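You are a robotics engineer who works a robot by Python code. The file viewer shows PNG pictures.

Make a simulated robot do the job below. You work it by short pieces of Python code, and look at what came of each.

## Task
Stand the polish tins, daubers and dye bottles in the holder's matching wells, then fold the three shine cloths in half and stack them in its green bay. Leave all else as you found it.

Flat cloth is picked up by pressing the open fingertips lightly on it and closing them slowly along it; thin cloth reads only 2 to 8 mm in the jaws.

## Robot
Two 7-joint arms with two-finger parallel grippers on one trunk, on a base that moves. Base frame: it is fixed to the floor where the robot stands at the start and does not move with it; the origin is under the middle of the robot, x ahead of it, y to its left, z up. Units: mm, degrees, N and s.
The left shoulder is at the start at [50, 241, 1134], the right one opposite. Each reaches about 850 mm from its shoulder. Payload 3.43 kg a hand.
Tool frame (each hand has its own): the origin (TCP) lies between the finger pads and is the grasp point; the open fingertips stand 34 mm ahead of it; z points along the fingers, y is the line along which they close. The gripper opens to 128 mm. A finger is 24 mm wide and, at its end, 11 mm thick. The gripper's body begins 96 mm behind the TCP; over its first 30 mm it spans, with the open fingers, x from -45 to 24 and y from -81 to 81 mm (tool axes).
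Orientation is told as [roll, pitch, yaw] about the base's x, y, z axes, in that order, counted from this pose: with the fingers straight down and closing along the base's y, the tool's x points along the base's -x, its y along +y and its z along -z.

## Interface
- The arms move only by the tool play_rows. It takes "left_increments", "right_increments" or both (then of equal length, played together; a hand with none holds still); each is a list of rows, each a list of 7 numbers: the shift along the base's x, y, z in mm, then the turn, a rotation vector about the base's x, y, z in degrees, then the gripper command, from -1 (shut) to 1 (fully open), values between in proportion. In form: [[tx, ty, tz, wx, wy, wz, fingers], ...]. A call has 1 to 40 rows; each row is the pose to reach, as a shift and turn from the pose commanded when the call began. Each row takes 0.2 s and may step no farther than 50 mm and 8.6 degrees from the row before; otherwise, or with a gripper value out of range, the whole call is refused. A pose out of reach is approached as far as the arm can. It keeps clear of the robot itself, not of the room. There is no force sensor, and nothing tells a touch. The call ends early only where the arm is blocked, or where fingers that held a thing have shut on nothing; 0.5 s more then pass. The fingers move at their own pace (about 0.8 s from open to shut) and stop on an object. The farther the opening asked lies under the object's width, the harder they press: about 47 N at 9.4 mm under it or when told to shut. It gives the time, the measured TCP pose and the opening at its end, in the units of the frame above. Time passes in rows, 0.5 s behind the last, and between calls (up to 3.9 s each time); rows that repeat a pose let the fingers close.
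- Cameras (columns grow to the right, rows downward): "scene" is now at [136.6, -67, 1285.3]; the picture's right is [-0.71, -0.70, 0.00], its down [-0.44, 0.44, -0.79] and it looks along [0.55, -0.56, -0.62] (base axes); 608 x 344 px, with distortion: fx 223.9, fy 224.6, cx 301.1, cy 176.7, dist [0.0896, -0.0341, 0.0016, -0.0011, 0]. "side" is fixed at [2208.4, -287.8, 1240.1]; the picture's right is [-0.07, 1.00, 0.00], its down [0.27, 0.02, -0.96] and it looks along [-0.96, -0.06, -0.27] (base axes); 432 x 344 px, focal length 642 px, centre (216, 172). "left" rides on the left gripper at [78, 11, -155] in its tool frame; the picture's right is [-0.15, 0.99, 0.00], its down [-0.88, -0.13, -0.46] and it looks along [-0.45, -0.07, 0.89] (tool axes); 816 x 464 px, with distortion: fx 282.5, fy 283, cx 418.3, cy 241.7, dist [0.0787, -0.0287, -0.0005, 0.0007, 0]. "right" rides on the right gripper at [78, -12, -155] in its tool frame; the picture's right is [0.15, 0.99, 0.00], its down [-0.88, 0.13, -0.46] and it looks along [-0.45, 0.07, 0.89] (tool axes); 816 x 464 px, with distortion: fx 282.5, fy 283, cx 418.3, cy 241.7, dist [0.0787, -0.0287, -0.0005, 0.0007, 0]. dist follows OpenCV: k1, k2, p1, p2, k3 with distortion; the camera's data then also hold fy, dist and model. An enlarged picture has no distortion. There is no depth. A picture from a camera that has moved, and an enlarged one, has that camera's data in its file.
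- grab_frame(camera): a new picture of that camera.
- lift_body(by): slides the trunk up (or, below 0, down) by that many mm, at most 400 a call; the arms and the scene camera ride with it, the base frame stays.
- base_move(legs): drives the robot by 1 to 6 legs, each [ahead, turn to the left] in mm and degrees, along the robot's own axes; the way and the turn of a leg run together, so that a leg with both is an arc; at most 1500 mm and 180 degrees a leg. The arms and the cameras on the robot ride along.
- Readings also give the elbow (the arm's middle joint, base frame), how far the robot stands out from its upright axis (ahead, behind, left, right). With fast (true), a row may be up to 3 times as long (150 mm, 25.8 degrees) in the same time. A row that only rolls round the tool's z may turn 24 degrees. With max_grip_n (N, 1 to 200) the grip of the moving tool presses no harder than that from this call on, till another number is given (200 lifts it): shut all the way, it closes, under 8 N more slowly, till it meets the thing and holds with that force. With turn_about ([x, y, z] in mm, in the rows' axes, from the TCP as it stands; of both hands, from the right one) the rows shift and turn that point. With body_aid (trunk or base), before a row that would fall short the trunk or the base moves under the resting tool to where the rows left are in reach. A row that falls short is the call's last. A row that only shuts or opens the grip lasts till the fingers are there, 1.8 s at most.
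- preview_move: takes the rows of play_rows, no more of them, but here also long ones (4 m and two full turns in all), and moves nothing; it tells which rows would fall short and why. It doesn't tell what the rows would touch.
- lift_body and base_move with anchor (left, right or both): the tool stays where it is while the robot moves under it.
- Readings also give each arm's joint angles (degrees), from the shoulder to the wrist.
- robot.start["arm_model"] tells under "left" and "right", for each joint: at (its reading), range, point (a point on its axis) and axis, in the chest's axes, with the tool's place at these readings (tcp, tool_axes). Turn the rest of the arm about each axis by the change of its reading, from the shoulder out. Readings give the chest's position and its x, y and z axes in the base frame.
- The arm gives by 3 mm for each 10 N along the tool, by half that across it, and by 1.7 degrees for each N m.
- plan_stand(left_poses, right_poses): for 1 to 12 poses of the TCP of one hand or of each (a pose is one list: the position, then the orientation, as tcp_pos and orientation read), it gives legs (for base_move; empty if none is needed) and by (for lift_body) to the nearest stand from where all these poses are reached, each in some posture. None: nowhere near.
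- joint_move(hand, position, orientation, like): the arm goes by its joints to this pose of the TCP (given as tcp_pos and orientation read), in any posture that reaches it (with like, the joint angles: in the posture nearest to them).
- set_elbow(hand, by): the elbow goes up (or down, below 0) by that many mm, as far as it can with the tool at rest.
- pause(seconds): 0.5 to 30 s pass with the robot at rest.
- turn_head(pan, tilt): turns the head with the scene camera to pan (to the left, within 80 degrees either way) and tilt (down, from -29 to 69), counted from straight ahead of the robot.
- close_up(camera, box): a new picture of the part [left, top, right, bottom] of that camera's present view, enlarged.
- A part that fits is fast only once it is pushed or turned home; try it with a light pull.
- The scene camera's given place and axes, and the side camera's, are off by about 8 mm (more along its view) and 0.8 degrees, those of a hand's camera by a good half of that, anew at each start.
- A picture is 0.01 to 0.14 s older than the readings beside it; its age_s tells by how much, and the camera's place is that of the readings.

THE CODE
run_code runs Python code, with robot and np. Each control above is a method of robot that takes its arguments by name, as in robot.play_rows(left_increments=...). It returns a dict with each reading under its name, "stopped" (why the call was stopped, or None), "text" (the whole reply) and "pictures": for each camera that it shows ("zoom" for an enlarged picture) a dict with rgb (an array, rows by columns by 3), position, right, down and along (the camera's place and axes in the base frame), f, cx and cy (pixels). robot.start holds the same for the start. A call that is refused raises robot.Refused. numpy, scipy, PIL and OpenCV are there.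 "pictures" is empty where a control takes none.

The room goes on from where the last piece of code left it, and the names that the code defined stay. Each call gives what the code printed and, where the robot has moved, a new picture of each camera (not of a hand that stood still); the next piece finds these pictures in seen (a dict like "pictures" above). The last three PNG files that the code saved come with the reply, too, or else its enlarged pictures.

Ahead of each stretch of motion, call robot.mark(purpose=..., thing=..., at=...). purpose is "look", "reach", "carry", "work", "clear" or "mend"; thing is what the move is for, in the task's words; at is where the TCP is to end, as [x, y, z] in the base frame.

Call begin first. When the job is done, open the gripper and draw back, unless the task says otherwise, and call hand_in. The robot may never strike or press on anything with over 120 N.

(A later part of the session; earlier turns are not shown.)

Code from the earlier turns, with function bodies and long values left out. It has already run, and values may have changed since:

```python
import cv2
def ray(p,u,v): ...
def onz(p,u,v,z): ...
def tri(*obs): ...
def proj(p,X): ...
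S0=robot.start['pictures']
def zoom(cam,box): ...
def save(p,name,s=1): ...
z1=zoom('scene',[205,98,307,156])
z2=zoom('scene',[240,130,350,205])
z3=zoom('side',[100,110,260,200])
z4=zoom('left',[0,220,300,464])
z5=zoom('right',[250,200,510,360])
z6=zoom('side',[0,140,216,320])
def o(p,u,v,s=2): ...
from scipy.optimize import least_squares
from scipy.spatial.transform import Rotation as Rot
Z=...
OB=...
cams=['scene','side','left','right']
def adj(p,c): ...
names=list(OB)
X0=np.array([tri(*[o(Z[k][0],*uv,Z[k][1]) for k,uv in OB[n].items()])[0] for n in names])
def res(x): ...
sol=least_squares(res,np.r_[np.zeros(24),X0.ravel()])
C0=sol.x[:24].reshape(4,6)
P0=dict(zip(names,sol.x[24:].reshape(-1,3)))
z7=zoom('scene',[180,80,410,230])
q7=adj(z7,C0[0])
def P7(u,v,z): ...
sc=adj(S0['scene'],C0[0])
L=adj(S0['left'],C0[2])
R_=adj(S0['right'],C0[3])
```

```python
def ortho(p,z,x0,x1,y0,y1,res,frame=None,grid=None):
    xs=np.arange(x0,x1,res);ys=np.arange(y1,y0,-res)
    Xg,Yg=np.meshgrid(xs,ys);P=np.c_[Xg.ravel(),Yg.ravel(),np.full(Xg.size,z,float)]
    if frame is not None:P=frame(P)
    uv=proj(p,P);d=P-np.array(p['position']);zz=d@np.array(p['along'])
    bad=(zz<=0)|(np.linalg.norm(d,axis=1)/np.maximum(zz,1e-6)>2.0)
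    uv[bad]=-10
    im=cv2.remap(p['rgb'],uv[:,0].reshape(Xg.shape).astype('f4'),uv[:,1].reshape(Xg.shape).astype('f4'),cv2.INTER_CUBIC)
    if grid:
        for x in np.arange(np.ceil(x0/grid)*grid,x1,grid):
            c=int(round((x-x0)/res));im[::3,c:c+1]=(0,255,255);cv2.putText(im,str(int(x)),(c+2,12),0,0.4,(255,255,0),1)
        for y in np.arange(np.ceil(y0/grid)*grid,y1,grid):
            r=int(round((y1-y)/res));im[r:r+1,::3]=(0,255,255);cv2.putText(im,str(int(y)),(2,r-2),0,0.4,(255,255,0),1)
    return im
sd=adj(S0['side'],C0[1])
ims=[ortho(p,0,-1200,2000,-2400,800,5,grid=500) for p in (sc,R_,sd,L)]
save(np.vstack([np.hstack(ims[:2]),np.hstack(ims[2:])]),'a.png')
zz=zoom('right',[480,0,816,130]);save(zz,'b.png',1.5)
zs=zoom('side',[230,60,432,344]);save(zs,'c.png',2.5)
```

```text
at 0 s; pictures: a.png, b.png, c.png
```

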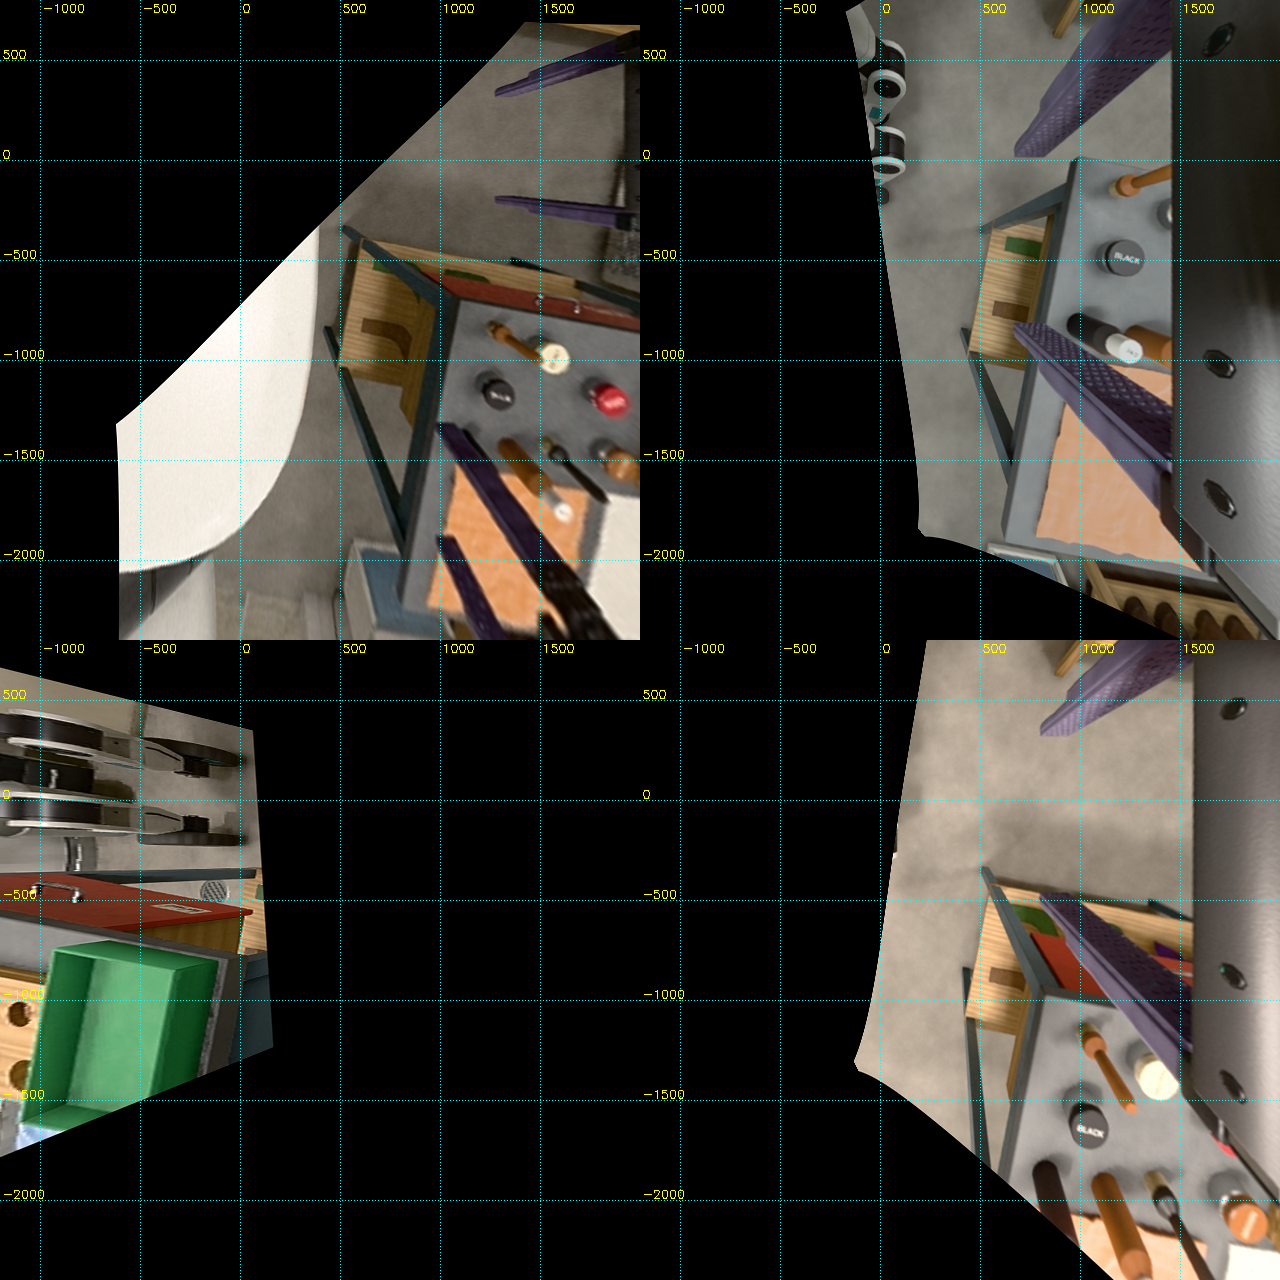

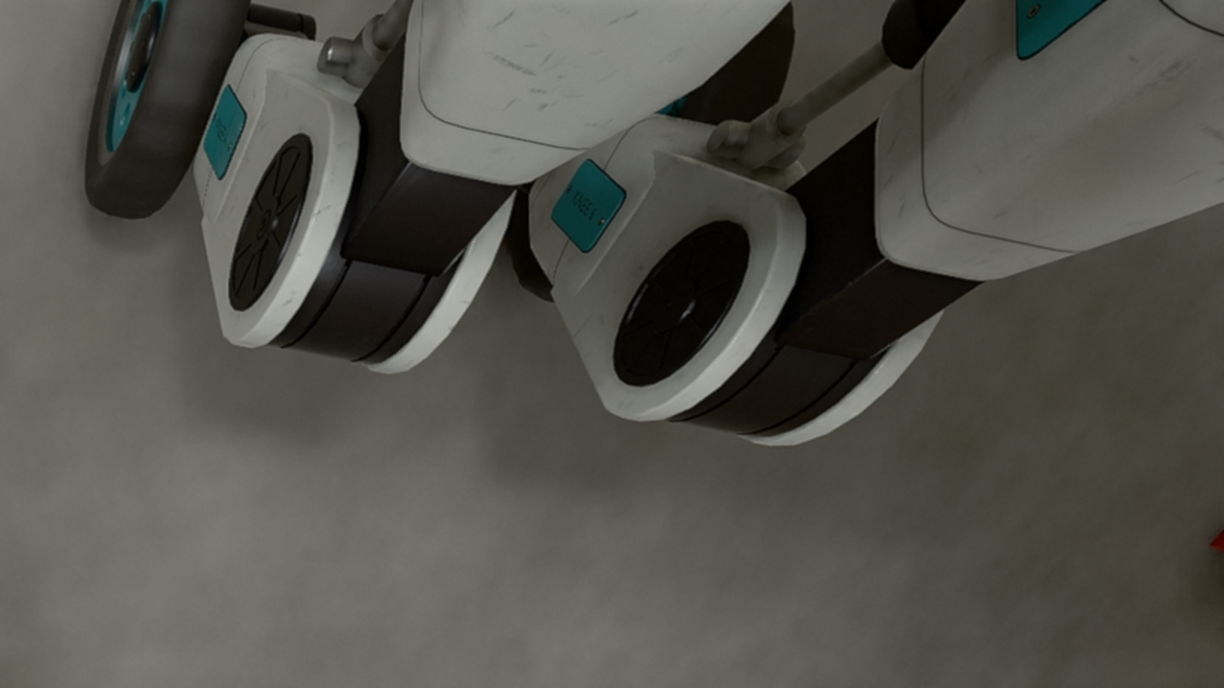

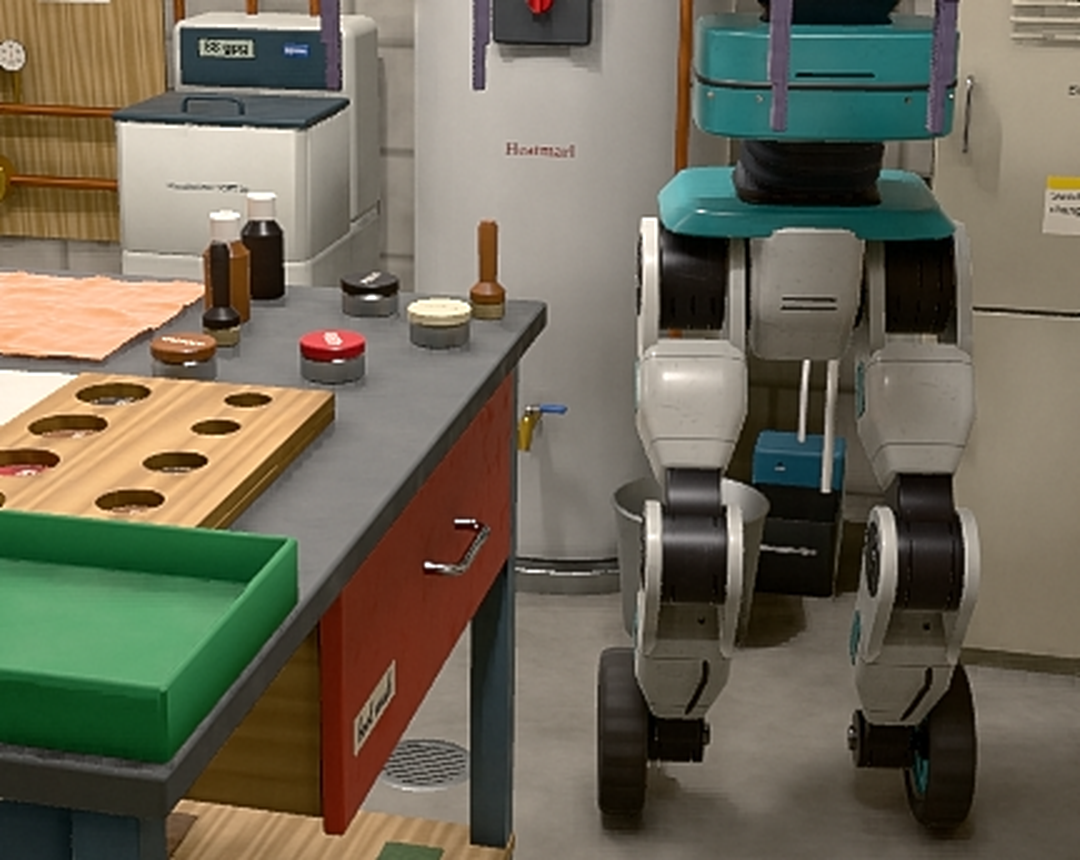

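```python
qz=adj(zz,C0[3]);qs=adj(zs,C0[1])
print('knee',tri(o(qz,682,303,1.5),o(qs,873,555,2.5)), 'knee front',tri(o(qz,640,420,1.5),o(qs,885,560,2.5)))
print('bucket',onz(*o(qs,690,650,2.5),0),'heater',onz(*o(qs,560,592,2.5),0),'cab',onz(*o(qs,1000,668,2.5),0))
print('shelf',tri(o(sc,625,653,2.2),o(L,527,268,1.6)),tri(o(sc,812,526,2.2),o(L,225,252,1.6)))
AM=robot.start['arm_model']
def fk(h,q,allp=False):
    m=AM[h];R=np.eye(3);t=np.zeros(3);pts=[]
    for i in range(7):
        p=np.array(m['point'][i]);pts.append(R@p+t)
        Ri=Rot.from_rotvec(np.array(m['axis'][i])*np.radians(q[i]-m['at'][i])).as_matrix()
        t=t+R@(p-Ri@p);R=R@Ri
    T=R@np.array(m['tcp'])+t;A=R@np.array(m['tool_axes']).T
    return (T,A,pts) if allp else (T,A)
for q4 in (2,6,10,14,20,30):
    q=list(AM['left']['at']);q[3]=q4;T,A,pts=fk('left',q,True);print(q4,np.linalg.norm(pts[5]-pts[1]))
print(fk('left',[0]*7,True))
print(fk('left',[90,0,0,0,0,90,0],True))
print(robot.plan_stand(left_poses=[[560,-352,870,0,0,0],[1096,-552,880,0,0,0]],right_poses=[[560,-800,835,0,0,0]])['text'])
```

```text
knee (array([118.26,  73.17, 411.53]), [2.3, 2.3]) knee front (array([181.71,  72.7 , 428.88]), [1.3, 1.3])
bucket [-512.31  -82.86    0.  ] heater [-723.1  -279.31    0.  ] cab [-477.99  369.98    0.  ]
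shelf (array([ 500.79, -308.63,  300.65]), [4.3, 4.3]) (array([ 403.62, -817.28,  296.1 ]), [1.0, 1.0])
2 610.6693296184155
6 611.3236807414751
10 611.2334234741431
14 610.3986678666231
20 607.7530744757979
30 599.6486013484575
(array([  50.  ,  241.16, -846.06]), array([[-1.,  0.,  0.],
       [ 0.,  1., -0.],
       [-0., -0., -1.]]), [array([ 50. , 176.8,   0. ]), array([ 50. , 241.2,   0. ]), array([ 49.96, 241.17, -92.99]), array([  69.94,  241.19, -309.97]), array([  49.96,  241.2 , -406.06]), array([  49.96,  241.13, -610.06]), array([  49.99,  241.15, -665.06])])
(array([660.05, 241.17, 235.96]), array([[ 1.,  0., -0.],
       [-0.,  1., -0.],
       [ 0.,  0.,  1.]]), [array([ 50. , 176.8,   0. ]), array([ 50. , 241.2,   0. ]), array([142.99, 241.17,  -0.04]), array([359.97, 241.19,  19.94]), array([456.06, 241.2 ,  -0.04]), array([660.06, 241.13,  -0.04]), array([660.04, 241.15,  54.96])])
legs: None
by: None
at 0 s; pictures: scene, side
```

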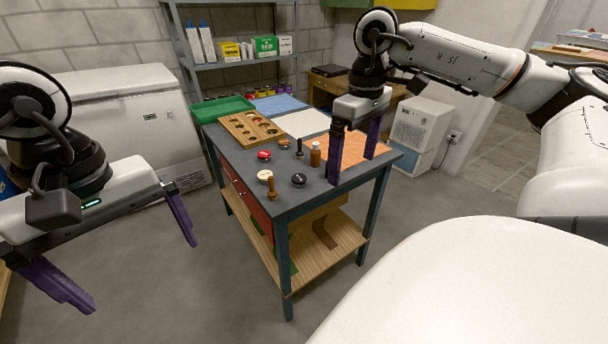

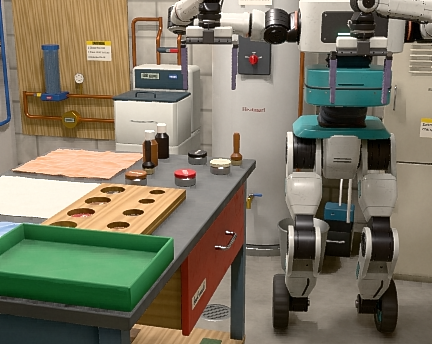

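```python
R0=np.array([[-1,0,0],[0,1,0],[0,0,-1.]])
def ori2R(rpy): return Rot.from_euler('xyz',rpy,degrees=True).as_matrix()@R0
def R2ori(R): return Rot.from_matrix(R@R0.T).as_euler('xyz',degrees=True)
def RV(v): return Rot.from_rotvec(np.radians(v)).as_matrix()
def toolR(yaw,lx=0,ly=0):
    # yaw about z, then lean so that fingers point by lx deg toward +x and ly deg toward +y
    return RV([ly,-lx,0])@RV([0,0,yaw])@R0
ST=dict(robot.start)
def cur(h): return np.array(ST[h+'_tcp_pos'],float),ori2R(ST[h+'_orientation'])
def row(h,p,R,g):
    p0,Rc=cur(h);return [float(x) for x in list(np.array(p)-p0)+list(np.degrees(Rot.from_matrix(R@Rc.T).as_rotvec()))+[g]]
def pv(Lp,Rp):
    kw={}
    if Lp:kw['left_increments']=[row('left',p,R,0) for p,R in Lp]
    if Rp:kw['right_increments']=[row('right',p,R,0) for p,R in Rp]
    return robot.preview_move(**kw)
u0=620;v0=795
def rp(u,v,z):return [v0-v,u0-u,z]
Lp=[([420,150,1000],toolR(45)),([400,150,960],toolR(90)),([400,100,960],toolR(90)),([450,0,1000],toolR(135,10,-15)),(rp(900,248,1000),toolR(180,25,-35)),(rp(900,248,950),toolR(180,25,-35)),(rp(780,248,845),toolR(180,20,-30))]
Rp=[([400,-300,1000],toolR(-100)),([400,-200,960],toolR(-200)),([400,-100,960],toolR(-270)),([590,-140,1000],toolR(-225,15,10)),(rp(900,48,1000),toolR(180,30,15)),(rp(900,48,950),toolR(180,30,15)),(rp(780,48,845),toolR(180,32,15))]
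r=pv(Lp,Rp);print(r['text']);print([k for k in r])
```

```text
left hand would fall short: row 5, 6, 7 (row 5: the arm would meet the robot's body; short by 160.0 mm and 169.0 degrees; another posture of the arm reaches the last pose; with body_aid the robot looks for a place from which the rows are in reach)
right hand would fall short: row 2, 3, 4, 5, 6, 7 (row 2: joint 6, 7 at its end (1 is at the shoulder); short by 43.0 mm and 106.0 degrees; another posture of the arm reaches the last pose; with body_aid the robot looks for a place from which the rows are in reach)
['stopped', 'text', 'left hand would fall short', 'right hand would fall short', 'pictures']
at 0 s; pictures: scene, side
```

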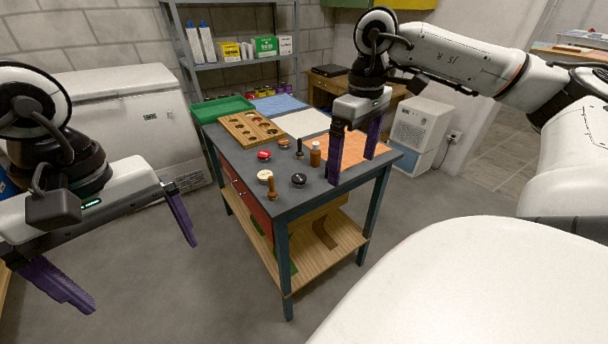

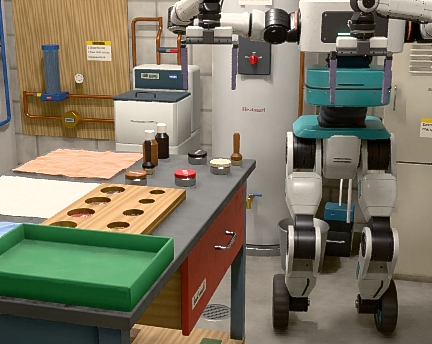

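```python
def mkrows(h,seq):
    out=[];prev=np.zeros(3)
    for s in seq:
        r=row(h,s[0],s[1],s[2] if len(s)>2 else 0);w=np.array(r[3:6]);n=np.linalg.norm(w)
        if n>1e-6:
            c=[w*(1+k*360/n) for k in(-1,0,1)];w=min(c,key=lambda a:np.linalg.norm(a-prev))
        prev=w;out.append(r[:3]+[float(x) for x in w]+[r[6]])
    return out
def pv(Lp,Rp):
    kw={}
    if Lp:kw['left_increments']=mkrows('left',Lp)
    if Rp:kw['right_increments']=mkrows('right',Rp)
    return robot.preview_move(**kw)['text'].split('\nat ')[0]
for u0 in (620,680):
  for lyl,lyr in((-35,15),(-25,5)):
    Lp=[([420,150,1000],toolR(45)),([400,150,960],toolR(90)),([400,100,960],toolR(90)),([450,0,1000],toolR(135,10,-15)),(rp(900,248,1000),toolR(180,25,lyl)),(rp(900,248,950),toolR(180,25,lyl)),(rp(780,248,845),toolR(180,20,lyl))]
    Rp=[([400,-300,1000],toolR(-100)),([400,-200,960],toolR(-200)),([400,-100,960],toolR(-270)),([590,-140,1000],toolR(-225,15,10)),(rp(900,48,1000),toolR(180,30,lyr)),(rp(900,48,950),toolR(180,30,lyr)),(rp(780,48,845),toolR(180,32,lyr))]
    print(u0,lyl,lyr);print(pv(Lp,Rp));print(' L only',pv(Lp,None));print(' R only',pv(None,Rp))
```

```text
620 -35 15
every row is in reach
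 L only every row is in reach
 R only every row is in reach
620 -25 5
left hand would fall short: row 5, 6, 7 (row 5: the arm would meet the robot's body; short by 35.0 mm and 6.0 degrees; another posture of the arm reaches the last pose; with body_aid the robot looks for a place from which the rows are in reach)
 L only left hand would fall short: row 5, 6, 7 (row 5: the arm would meet the robot's body; short by 36.0 mm and 6.0 degrees; another posture of the arm reaches the last pose; with body_aid the robot looks for a place from which the rows are in reach)
 R only every row is in reach
680 -35 15
every row is in reach
 L only every row is in reach
 R only every row is in reach
680 -25 5
every row is in reach
 L only every row is in reach
 R only every row is in reach
at 0 s; pictures: scene, side
```

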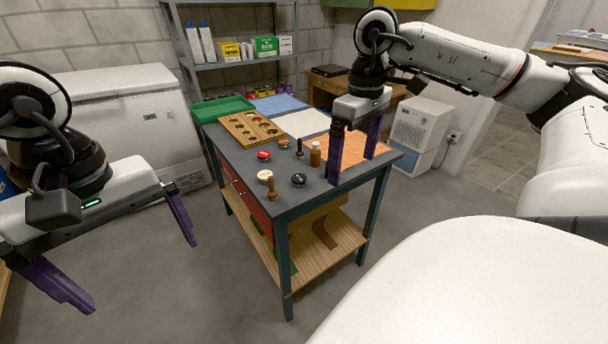

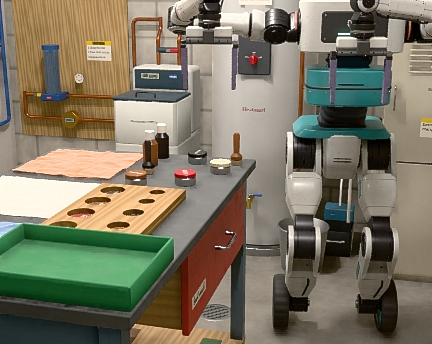

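```python
Lp=[([420,150,1000],toolR(45)),([400,150,960],toolR(90)),([400,40,960],toolR(90))]
for yy in (20,-100,-130,-160):
    Rp=[([400,-300,1000],toolR(-100)),([400,-250,960],toolR(-200)),([400,yy,960],toolR(-270))]
    print(yy,pv(Lp,Rp))
for u0 in (560,590,620):
  for ln in (0,10,20):
    Lp=[([420,250,1000],toolR(45)),([400,350,960],toolR(90)),(rp(85,443,900),toolR(90)),(rp(85,443,833),toolR(90))]
    Rp=[([400,-300,1000],toolR(-100)),([400,-100,960],toolR(-200)),(rp(280,443,900),toolR(-270,0,ln)),(rp(280,443,833),toolR(-270,0,ln))]
    print(u0,ln,pv(Lp,Rp))
```

```text
20 left hand would fall short: row 3 (row 3: the arm would meet the other arm; short by 26.0 mm and 0.0 degrees; another posture of the arm reaches the last pose; with body_aid the robot looks for a place from which the rows are in reach)
right hand would fall short: row 3 (row 3: the arm would meet the other arm; short by 75.0 mm and 20.0 degrees; no clear posture reaches the last pose from here; it does with the base 100.0 mm ahead and 0.0 to the left; it does with the tool turned by [0.0, -30.0, 0.0] degrees about the base axes; with body_aid the robot looks for a place from which the rows are in reach)
-100 every row is in reach
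-130 every row is in reach
-160 every row is in reach
560 0 right hand would fall short: row 3, 4 (row 3: the arm would meet the robot's body; short by 118.0 mm and 22.0 degrees; no clear posture reaches the last pose from here; it does with the tool turned by [30.0, 0.0, 0.0] degrees about the base axes; with body_aid the robot looks for a place from which the rows are in reach)
560 10 right hand would fall short: row 3, 4 (row 3: the arm would meet the robot's body; short by 75.0 mm and 14.0 degrees; no clear posture reaches the last pose from here; it does with the tool turned by [30.0, 0.0, 0.0] degrees about the base axes; with body_aid the robot looks for a place from which the rows are in reach)
560 20 right hand would fall short: row 3, 4 (row 3: the arm would meet the robot's body; short by 35.0 mm and 7.0 degrees; no clear posture reaches the last pose from here; it does with the tool turned by [15.0, 0.0, 0.0] degrees about the base axes; with body_aid the robot looks for a place from which the rows are in reach)
590 0 right hand would fall short: row 3, 4 (row 3: the arm would meet the robot's body; short by 139.0 mm and 24.0 degrees; no clear posture reaches the last pose from here; with body_aid the robot looks for a place from which the rows are in reach)
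590 10 right hand would fall short: row 3, 4 (row 3: the arm would meet the robot's body; short by 104.0 mm and 19.0 degrees; no clear posture reaches the last pose from here; it does with the tool turned by [30.0, 0.0, 0.0] degrees about the base axes; with body_aid the robot looks for a place from which the rows are in reach)
590 20 right hand would fall short: row 3, 4 (row 3: the arm would meet the robot's body; short by 66.0 mm and 13.0 degrees; no clear posture reaches the last pose from here; it does with the tool turned by [30.0, 0.0, 0.0] degrees about the base axes; with body_aid the robot looks for a place from which the rows are in reach)
620 0 right hand would fall short: row 3, 4 (row 3: the arm would meet the robot's body; short by 174.0 mm and 27.0 degrees; no clear posture reaches the last pose from here; with body_aid the robot looks for a place from which the rows are in reach)
620 10 right hand would fall short: row 3, 4 (row 3: the arm would meet the robot's body; short by 137.0 mm and 23.0 degrees; no clear posture reaches the last pose from here; with body_aid the robot looks for a place from which the rows are in reach)
620 20 right hand would fall short: row 3, 4 (row 3: the arm would meet the robot's body; short by 100.0 mm and 19.0 degrees; no clear posture reaches the last pose from here; with body_aid the robot looks for a place from which the rows are in reach)
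at 0 s; pictures: scene, side
```

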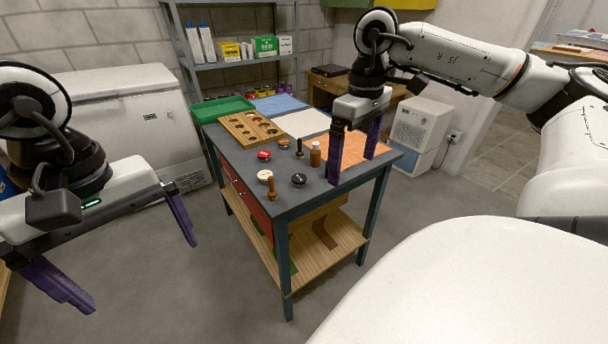

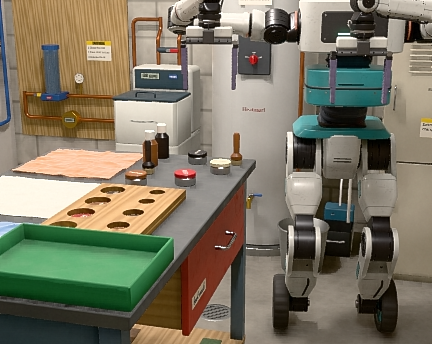

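```python
def onx(p,u,v,x):
    o_,d=ray(p,u,v);return o_+d*(x-o_[0])/d[0]
def ony(p,u,v,y):
    o_,d=ray(p,u,v);return o_+d*(y-o_[1])/d[1]
print('wheel contact',onz(*o(qs,622,824,2.5),0),onz(*o(qs,940,826,2.5),0))
for n,uv,x in [('wheel top',(622,648),-20),('wheel outer',(598,740),0),('wheel outer L',(976,740),0),('knee outer L',(982,560),120),('knee outer R',(641,560),120),('hip outer R',(637,280),0),('hip outer L',(972,280),0),('plate L',(956,232),100),('plate R',(660,205),0),('trunk R',(694,80),50),('trunk bot',(820,138),100)]:print(n,onx(*o(qs,*uv,2.5),x))
for n,uv,y in [('Rwheel hub',(143,40),-215),('Rknee',(271,222),-180),('Rshin',(201,220),-175),('Rshin',(228,340),-180),('Rshin',(195,165),-175),('Lshin',(552,290),73),('Lshin',(608,410),73),('Rthigh',(405,160),-175),('Rthigh',(410,0),-175),('wheel front',(110,215),-205)]:print(n,ony(*o(qz,*uv,1.5),y))
```

```text
wheel contact [  13.39 -199.67    0.  ] [ -7.33 196.87   0.  ]
wheel top [ -20.   -204.22  224.31]
wheel outer [   0.   -231.73  108.07]
wheel outer L [  0.  230.8 123.3]
knee outer L [120.   192.99 407.83]
knee outer R [ 120.   -190.67  398.08]
hip outer R [   0.   -198.98  698.81]
hip outer L [  0.   184.33 704.37]
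plate L [100.   141.81 782.17]
plate R [   0.   -175.    788.01]
trunk R [  50.   -144.45  939.18]
trunk bot [100.   -10.23 884.27]
Rwheel hub [ -49.21 -215.     94.16]
Rknee [ 113.63 -180.    401.31]
Rshin [  86.16 -175.    242.26]
Rshin [ 173.39 -180.    387.31]
Rshin [  43.49 -175.    189.16]
Lshin [ 96.36  73.   279.38]
Lshin [175.13  73.   393.16]
Rthigh [ 111.19 -175.    542.46]
Rthigh [  36.9  -175.    487.88]
wheel front [  60.93 -205.     80.51]
at 0 s; pictures: none, as the robot has not moved
```

```python
from scipy.spatial.transform import Slerp
def upd(r):
    for k,v in r.items():
        if k not in('pictures','text'):ST[k]=v
    if r.get('stopped'):print('STOPPED',r['stopped'])
    return r
def show():
    for h in('left','right'):print(h,ST[h+'_tcp_pos'],ST[h+'_orientation'],'w',ST[h+'_grip_width'],'q',ST[h+'_joint angles'])
    print('base',ST['robot x, y, heading'],'chest',ST['chest position'],'t',ST['time'])
G={'left':1.0,'right':1.0}
def gw(w):return float(np.clip(w/64.-1,-1,1))
def dense(h,wps,n=60):
    # wps: list of dict(p,R,g,r=blend radius,v=speed factor); returns samples on a common knot parameter
    p0,Rc=cur(h);P=[p0];Rs=[Rc];Gs=[G[h]];B=[0];V=[1]
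    for w in wps:
        P.append(np.array(w.get('p',P[-1]),float));Rs.append(w.get('R',Rs[-1]));Gs.append(w.get('g',Gs[-1]));B.append(w.get('r',0));V.append(w.get('v',1))
    P=np.array(P);K=len(P)-1;s=np.linspace(0,K,K*n+1)
    def lin(t):return np.array([np.interp(t,range(K+1),P[:,j]) for j in range(3)]).T
    X=lin(s)
    for i in range(1,K):
        if B[i]>0:
            a=min(0.5 if (i>1 and B[i-1]>0) else 0.95,B[i]/max(np.linalg.norm(P[i]-P[i-1]),1e-6));b=min(0.5 if (i<K-1 and B[i+1]>0) else 0.95,B[i]/max(np.linalg.norm(P[i+1]-P[i]),1e-6))
            m=(s>i-a)&(s<i+b);t=np.where(s[m]<i,0.5*(s[m]-i+a)/a,0.5+0.5*(s[m]-i)/b)[:,None]
            X[m]=(1-t)**2*lin(i-a)+2*t*(1-t)*P[i]+t*t*lin(i+b)
    RR=Slerp(range(K+1),Rot.from_matrix(Rs))(s)
    return X,RR,np.interp(s,range(K+1),Gs),np.array(V)[np.clip(np.ceil(s-1e-9).astype(int),0,K)]
def plan(W,vmax=44.,wmax=8.0,acc=0.4,minrows=1):
    D={h:dense(h,w) for h,w in W.items()}
    ds=1e-5;vf=None
    for X,RR,g,V in D.values():
        ds=np.maximum(ds,np.maximum(np.maximum(np.linalg.norm(np.diff(X,axis=0),axis=1)/vmax,np.degrees((RR[1:]*RR[:-1].inv()).magnitude())/wmax),np.abs(np.diff(g))/0.6))
        vf=V if vf is None else np.minimum(vf,V)
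    v=np.array(vf,float);v[0]=v[-1]=0.12
    for i in range(1,len(v)):v[i]=min(v[i],np.sqrt(v[i-1]**2+2*acc*ds[i-1]))
    for i in range(len(v)-2,-1,-1):v[i]=min(v[i],np.sqrt(v[i+1]**2+2*acc*ds[i]))
    t=np.r_[0,np.cumsum(ds/(0.5*(v[1:]+v[:-1])))];N=max(minrows,int(np.ceil(t[-1])))
    k=np.interp(np.linspace(0,t[-1],N+1)[1:],t,np.arange(len(t)))
    out={}
    for h,(X,RR,g,V) in D.items():
        ii=np.arange(len(t));Rk=Slerp(ii,RR)(k).as_matrix()
        out[h]=[(np.array([np.interp(a,ii,X[:,j]) for j in range(3)]),Rk[n],float(np.interp(a,ii,g))) for n,a in enumerate(k)]
    return out
def check(out):
    N=len(next(iter(out.values())));idx=list(range(N)) if N<=40 else sorted(set(np.linspace(0,N-1,40).round().astype(int)))
    t=robot.preview_move(**{h+'_increments':mkrows(h,[s[i] for i in idx]) for h,s in out.items()})['text'].split('\nat ')[0]
    return t
LAST={}
def play(out,force=False,**kw):
    N=len(next(iter(out.values())))
    t=check(out)
    if not t.startswith('every row') and not force:raise RuntimeError(t)
    for a in range(0,N,40):
        r=upd(robot.play_rows(**{h+'_increments':mkrows(h,s[a:a+40]) for h,s in out.items()},**kw))
        for h,s in out.items():G[h]=s[a:a+40][-1][2]
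        LAST.update(r['pictures'])
        if r.get('stopped'):raise RuntimeError(r['text'])
    for h,s in out.items():
        p,Rc=cur(h);print(h,'rows',N,'err',p-s[-1][0],'deg',round(float(np.degrees(Rot.from_matrix(Rc@s[-1][1].T).magnitude())),2),'w',ST[h+'_grip_width'])
    return r
out=plan({'left':[dict(p=[430,140,1010],R=toolR(90),r=100),dict(p=[380,300,1020],R=toolR(175))],
          'right':[dict(p=[370,-350,1015],R=toolR(-90),r=80),dict(p=[350,-270,1020],R=toolR(-175))]})
print(check(out))
robot.mark(purpose='reach',thing='dye bottles (hands ready for the drive round the bench)',at=[380,300,1020])
r=play(out);show();print(ST['stands out'],ST['left_elbow'],ST['right_elbow'])
```

```text
every row is in reach
left rows 24 err [-0.6  0.6 -0.2] deg 0.3 w 128.0
right rows 24 err [-0.5  0.2  0. ] deg 0.44 w 128.0
left [379.4, 300.6, 1019.8] [0.2, 0.1, 174.8] w 128.0 q [109.5, 66.5, -89.0, 116.2, -74.3, 103.2, 46.5]
right [349.5, -269.8, 1020.0] [0.3, -0.1, -175.3] w 128.0 q [141.4, 60.7, -124.1, 123.2, -64.2, 88.5, 50.1]
base [-1.0, -1.9, 0.0] chest [-0.1, 0.0, 1133.7] t 5.2
[480.0, 280.0, 580.0, 570.0] [184.0, 517.0, 1181.0] [162.0, -503.0, 1256.0]
at 5 s; pictures: scene, right, left, side
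```

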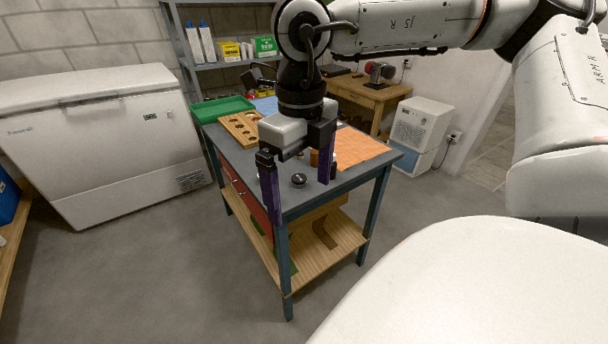

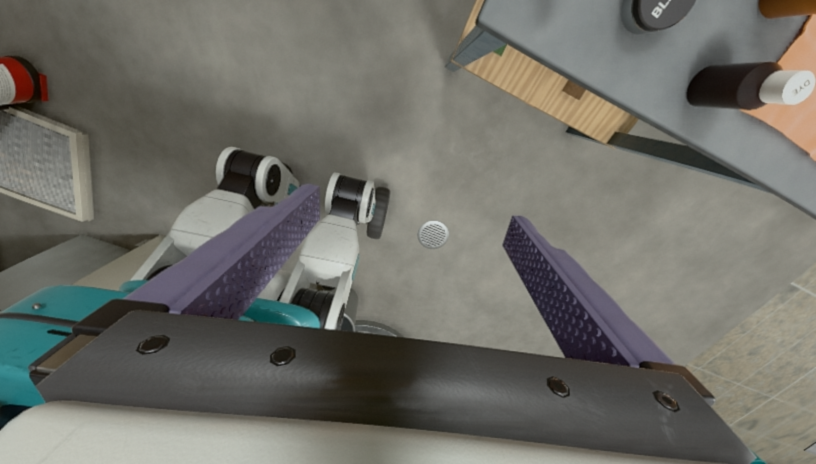

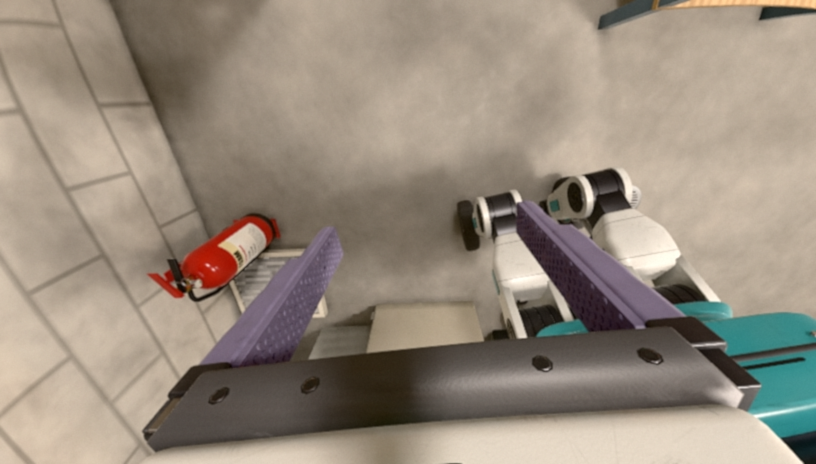

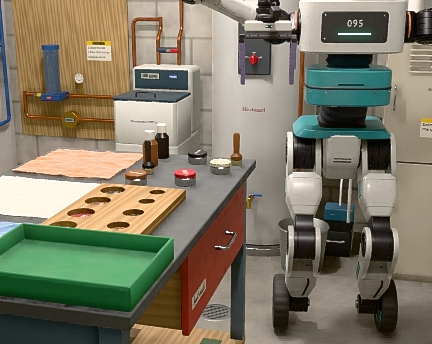

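```python
TH=-10.9;TO=np.array([490.8,-297.2])
def T2B(u,v,z=None):
    c,s=np.cos(np.radians(TH)),np.sin(np.radians(TH));p=TO+np.array([c*u+s*v,s*u-c*v])
    return p if z is None else np.r_[p,z]
def B2T(p):
    c,s=np.cos(np.radians(TH)),np.sin(np.radians(TH));d=np.array(p)[:2]-TO
    return np.r_[c*d[0]+s*d[1],s*d[0]-c*d[1],np.array(p)[2:]]
def drive(pose,legs):
    x,y,h=pose;h=np.radians(h);tr=[]
    for a,t in legs:
        t=np.radians(t)
        for i in range(50):
            x+=a/50*np.cos(h+t/100);y+=a/50*np.sin(h+t/100);h+=t/50;tr.append((x,y,np.degrees(h)))
    return np.array(tr)
goal=np.r_[T2B(620,850),45+TH]
def lg(x):return [[100,x[0]],[x[1],0],[650*np.radians(x[2]),x[2]]]
s=least_squares(lambda x:drive(ST['robot x, y, heading'],lg(x))[-1]-goal,[-103,600,137]);legs=lg(s.x);print(goal,legs,s.fun)
tr=drive(ST['robot x, y, heading'],legs)
print(min(np.hypot(*(t[:2]-T2B(0,595))) for t in tr),min(np.hypot(*(t[:2]-T2B(0,0))) for t in tr),tr[:,0].min())
a=85.
legs1=[[100,float(s.x[0])],[float(s.x[1]),0],[650*np.radians(a),a]]
print(drive(ST['robot x, y, heading'],legs1)[-1])
robot.mark(purpose='reach',thing='dye bottles (drive to the cloth side of the bench)',at=[float(x) for x in T2B(670,334,1020)])
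upd(robot.turn_head(pan=45,tilt=42))
r=upd(robot.base_move(legs=[[float(x) for x in l] for l in legs1]));show()
```

```text
[  938.88 -1249.1     34.1 ] [[100, np.float64(-102.79545998158362)], [np.float64(509.5107875590664), 0], [np.float64(1553.0297300119973), np.float64(136.89545998158334)]] [ 0.  0. -0.]
390.12975920462304 476.90802320026603 -75.54944709197598
[  375.74 -1329.73   -17.8 ]
left [809.1, -1201.1, 1019.5] [0.1, -0.1, 155.2] w 128.0 q [109.3, 66.2, -88.9, 116.1, -74.3, 103.3, 47.0]
right [586.3, -1726.0, 1019.9] [0.1, -0.1, 164.9] w 128.0 q [141.2, 60.9, -123.9, 123.2, -64.2, 88.6, 49.8]
base [345.7, -1348.3, -20.1] chest [349.7, -1352.7, 1133.7] t 19.5
at 20 s; pictures: scene, right, left, side
```

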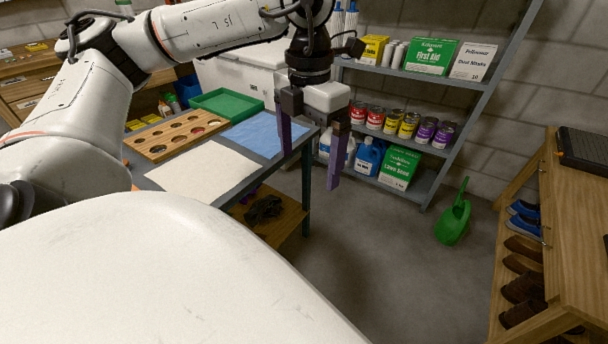

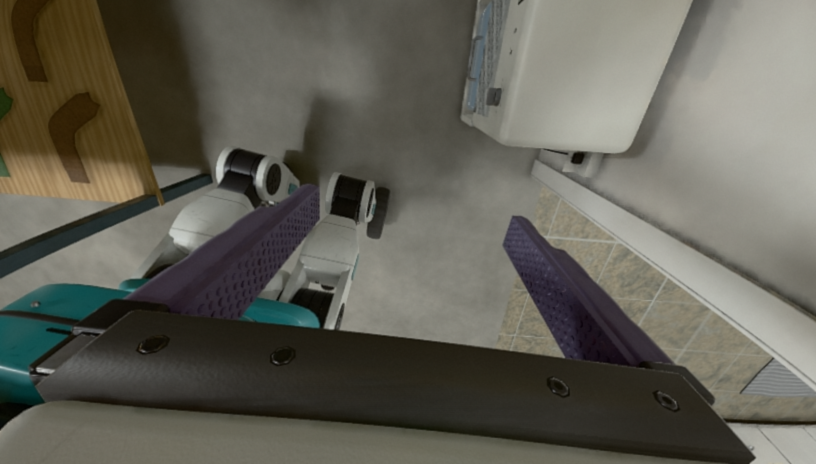

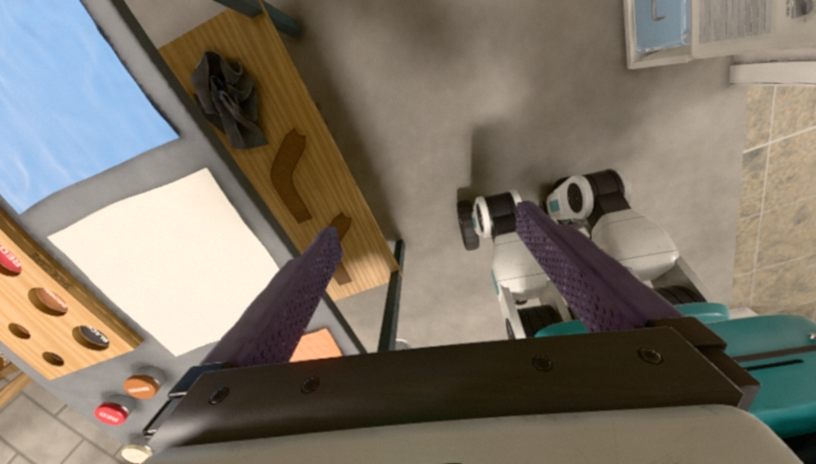

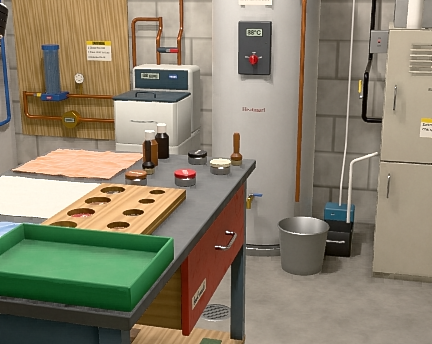

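```python
S1=dict(seen)
L1=S1['left'];R1=S1['right'];sc1=S1['scene']
print(ST['chest axes'])
for n,p,uv,z in [('edge',L1,(120,0),799),('edge',L1,(362,350),799),('edge',L1,(225,165),799),('shelf',L1,(268,14),300),('shelf',L1,(398,268),300),('shelf',R1,(163,203),300),('shelf',R1,(98,0),300),('leg',L1,(299,32),0),('leg',L1,(402,241),0),('rag',L1,(262,135),310),('rag',L1,(240,62),310),
  ('white',L1,(208,168),801),('white',L1,(48,236),801),('white',L1,(175,356),801),('blue',L1,(179,136),801),('blue',L1,(21,212),801),('desk',sc1,(486,344),0),('desk',sc1,(497,208),0),('dehum',L1,(628,68),0),('shelving',sc1,(422,211),0),('can',sc1,(440,243),0),
  ('brown',L1,(141,387),829.7),('red',L1,(111,414),829.7)]:print(n,B2T(onz(p,*uv,z)))
for n in P0:print(n,B2T(P0[n]))
z8=zoom('scene',[110,80,330,205]);save(z8,'a.png',2.3)
```

```text
[[0.9396, -0.3424, -0.0001], [0.3424, 0.9396, -0.0001], [0.0001, 0.0, 1.0]]
edge [743.08 612.6  799.  ]
edge [212.74 605.67 799.  ]
edge [573.56 599.7  799.  ]
shelf [840.37 590.3  300.  ]
shelf [ 70.31 580.15 300.  ]
shelf [ 72.46 609.66 300.  ]
shelf [572.54 620.9  300.  ]
leg [863.32 564.     0.  ]
leg [ 31.4  563.21  -0.  ]
rag [625.11 413.67 310.  ]
rag [784.79 470.56 310.  ]
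white [578.08 579.24 801.  ]
white [584.72 312.52 801.  ]
white [334.51 302.16 801.  ]
blue [620.49 574.54 801.  ]
blue [624.75 309.4  801.  ]
desk [ 935.14 1529.14    0.  ]
desk [1910.31 1514.95    0.  ]
dehum [ 341.65 1552.48    0.  ]
shelving [1571.1  1105.04    0.  ]
can [1368.21 1259.01    0.  ]
brown [315.86 239.51 829.7 ]
red [280.6  132.41 829.7 ]
brdaub [ 76.99  40.77 885.65]
bkdaub [215.84 236.58 886.46]
brdye [144.81 256.98 894.1 ]
bkdye [ 56.04 256.43 893.74]
bktin [ 83.66 144.99 829.57]
neu [164.55  61.71 829.72]
red [282.89 117.72 829.76]
brown [320.09 228.4  829.73]
hc1 [393.42 281.14 821.65]
hc2 [392.32  82.12 821.74]
w_bktin [437.15 236.41 821.7 ]
w_brown [515.86 236.19 821.76]
w_red [593.49 236.02 821.71]
w_bkdaub [427.48 136.6  821.81]
w_brdaub [492.63 136.11 821.76]
w_bkdye [567.57 136.19 821.78]
w_brdye [642.66 135.78 821.75]
bay1 [719.26 288.78 838.65]
or1 [301.23 305.75 806.95]
or2 [ 53.43 303.96 804.65]
wh1 [346.71 307.73 800.59]
at 20 s; pictures: a.png
```

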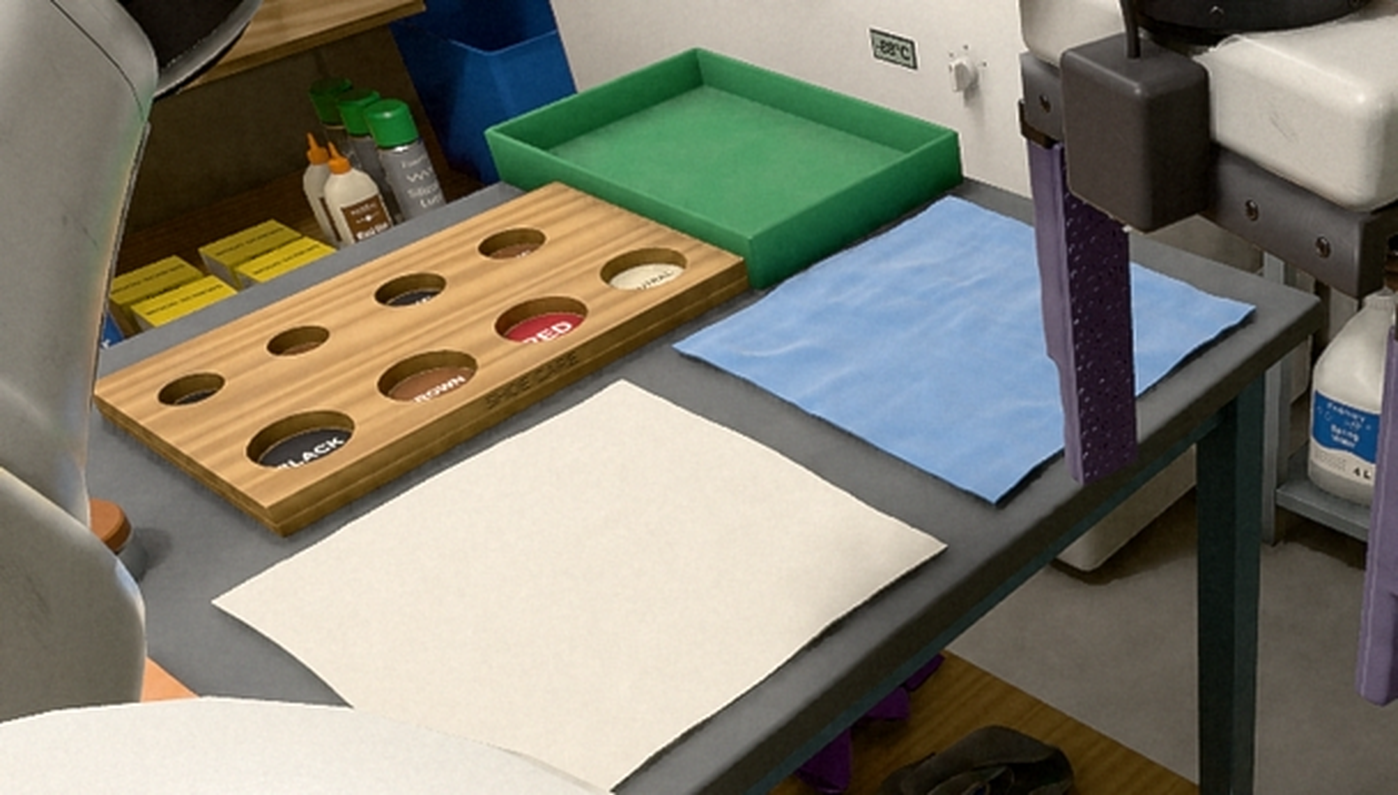

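```python
X,e=tri((L1,398,268),(R1,163,203));print(B2T(X),e)
def basepose():
    a=ST['chest axes'][0];return np.array([ST['chest position'][0],ST['chest position'][1],np.degrees(np.arctan2(a[1],a[0]))])
bp=basepose();goal=np.r_[T2B(610,850),45+TH]
s=least_squares(lambda x:np.r_[drive(bp,[[x[0],x[1]],[x[0],x[2]]])[-1]-goal],[310,27,27]);legs=[[float(s.x[0]),float(s.x[1])],[float(s.x[0]),float(s.x[2])]];print(legs,s.fun)
r=upd(robot.base_move(legs=legs));show();bp=basepose();print(B2T(bp[:2]),bp[2]-TH)
```

```text
[ 49.17 567.06 254.32] [3.8, 3.8]
[[305.8414261251238, 33.49904558345009], [305.8414261251238, 20.623220129638327]] [-0. -0. -0.]
left [1073.5, -785.9, 1019.4] [0.1, -0.1, -150.4] w 128.0 q [109.2, 66.2, -88.8, 116.1, -74.3, 103.3, 47.0]
right [1371.2, -1272.4, 1020.0] [0.1, -0.1, -140.8] w 128.0 q [141.1, 60.8, -123.9, 123.1, -64.2, 88.6, 49.8]
base [931.0, -1247.6, 34.3] chest [929.7, -1247.7, 1133.7] t 23.6
[610.72 850.36] 45.29726918668933
at 24 s; pictures: scene, right, left, side
```

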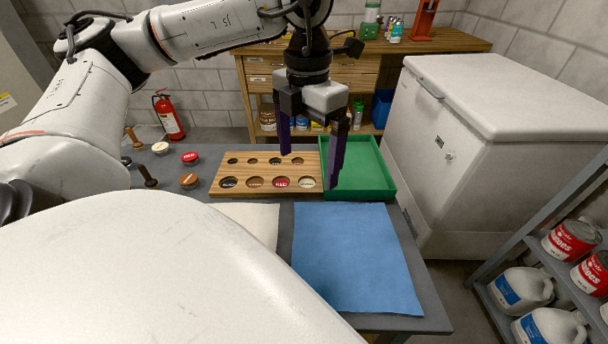

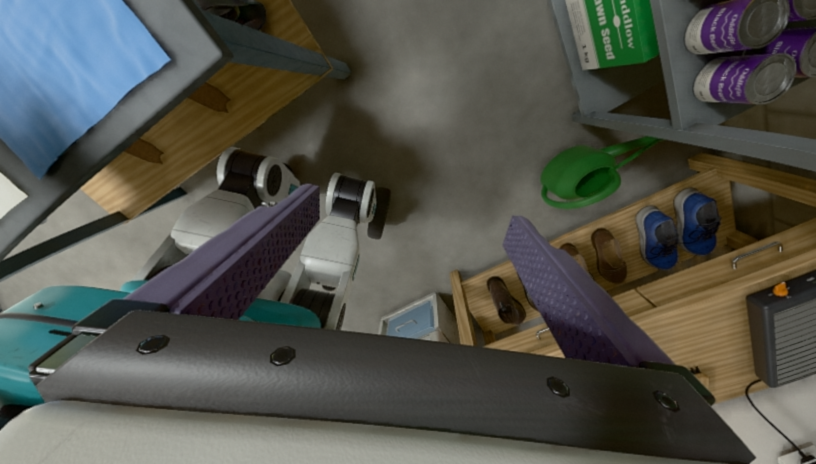

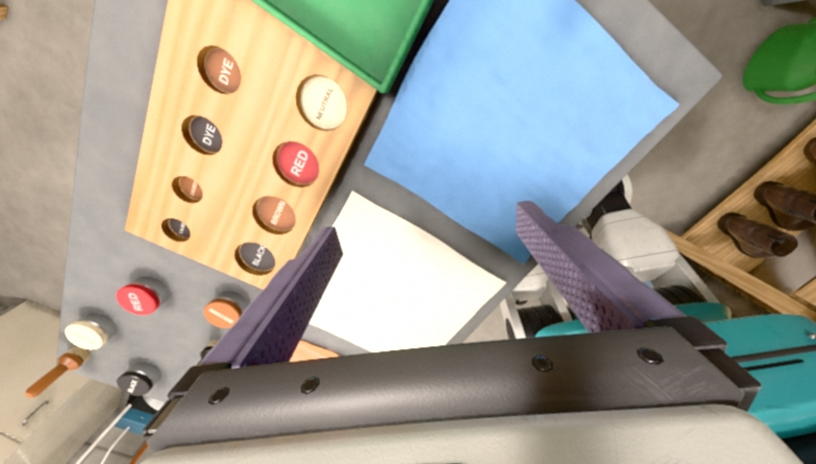

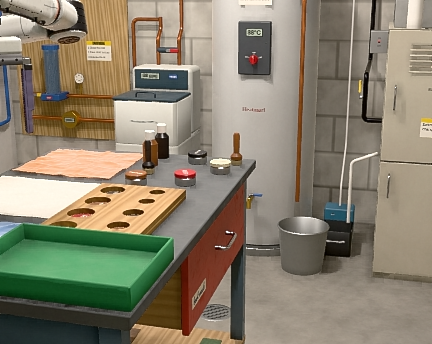

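```python
S2=dict(seen);POSE2={h:cur(h) for h in('left','right')}
z9=zoom('left',[110,20,400,300]);save(z9,'a.png',2)
z10=zoom('left',[10,255,270,425]);save(z10,'b.png',1.5)
z11=zoom('scene',[200,128,410,212]);save(z11,'c.png',2.5)
z12=zoom('scene',[110,118,230,200])
```

```text
at 24 s; pictures: a.png, b.png, c.png
```

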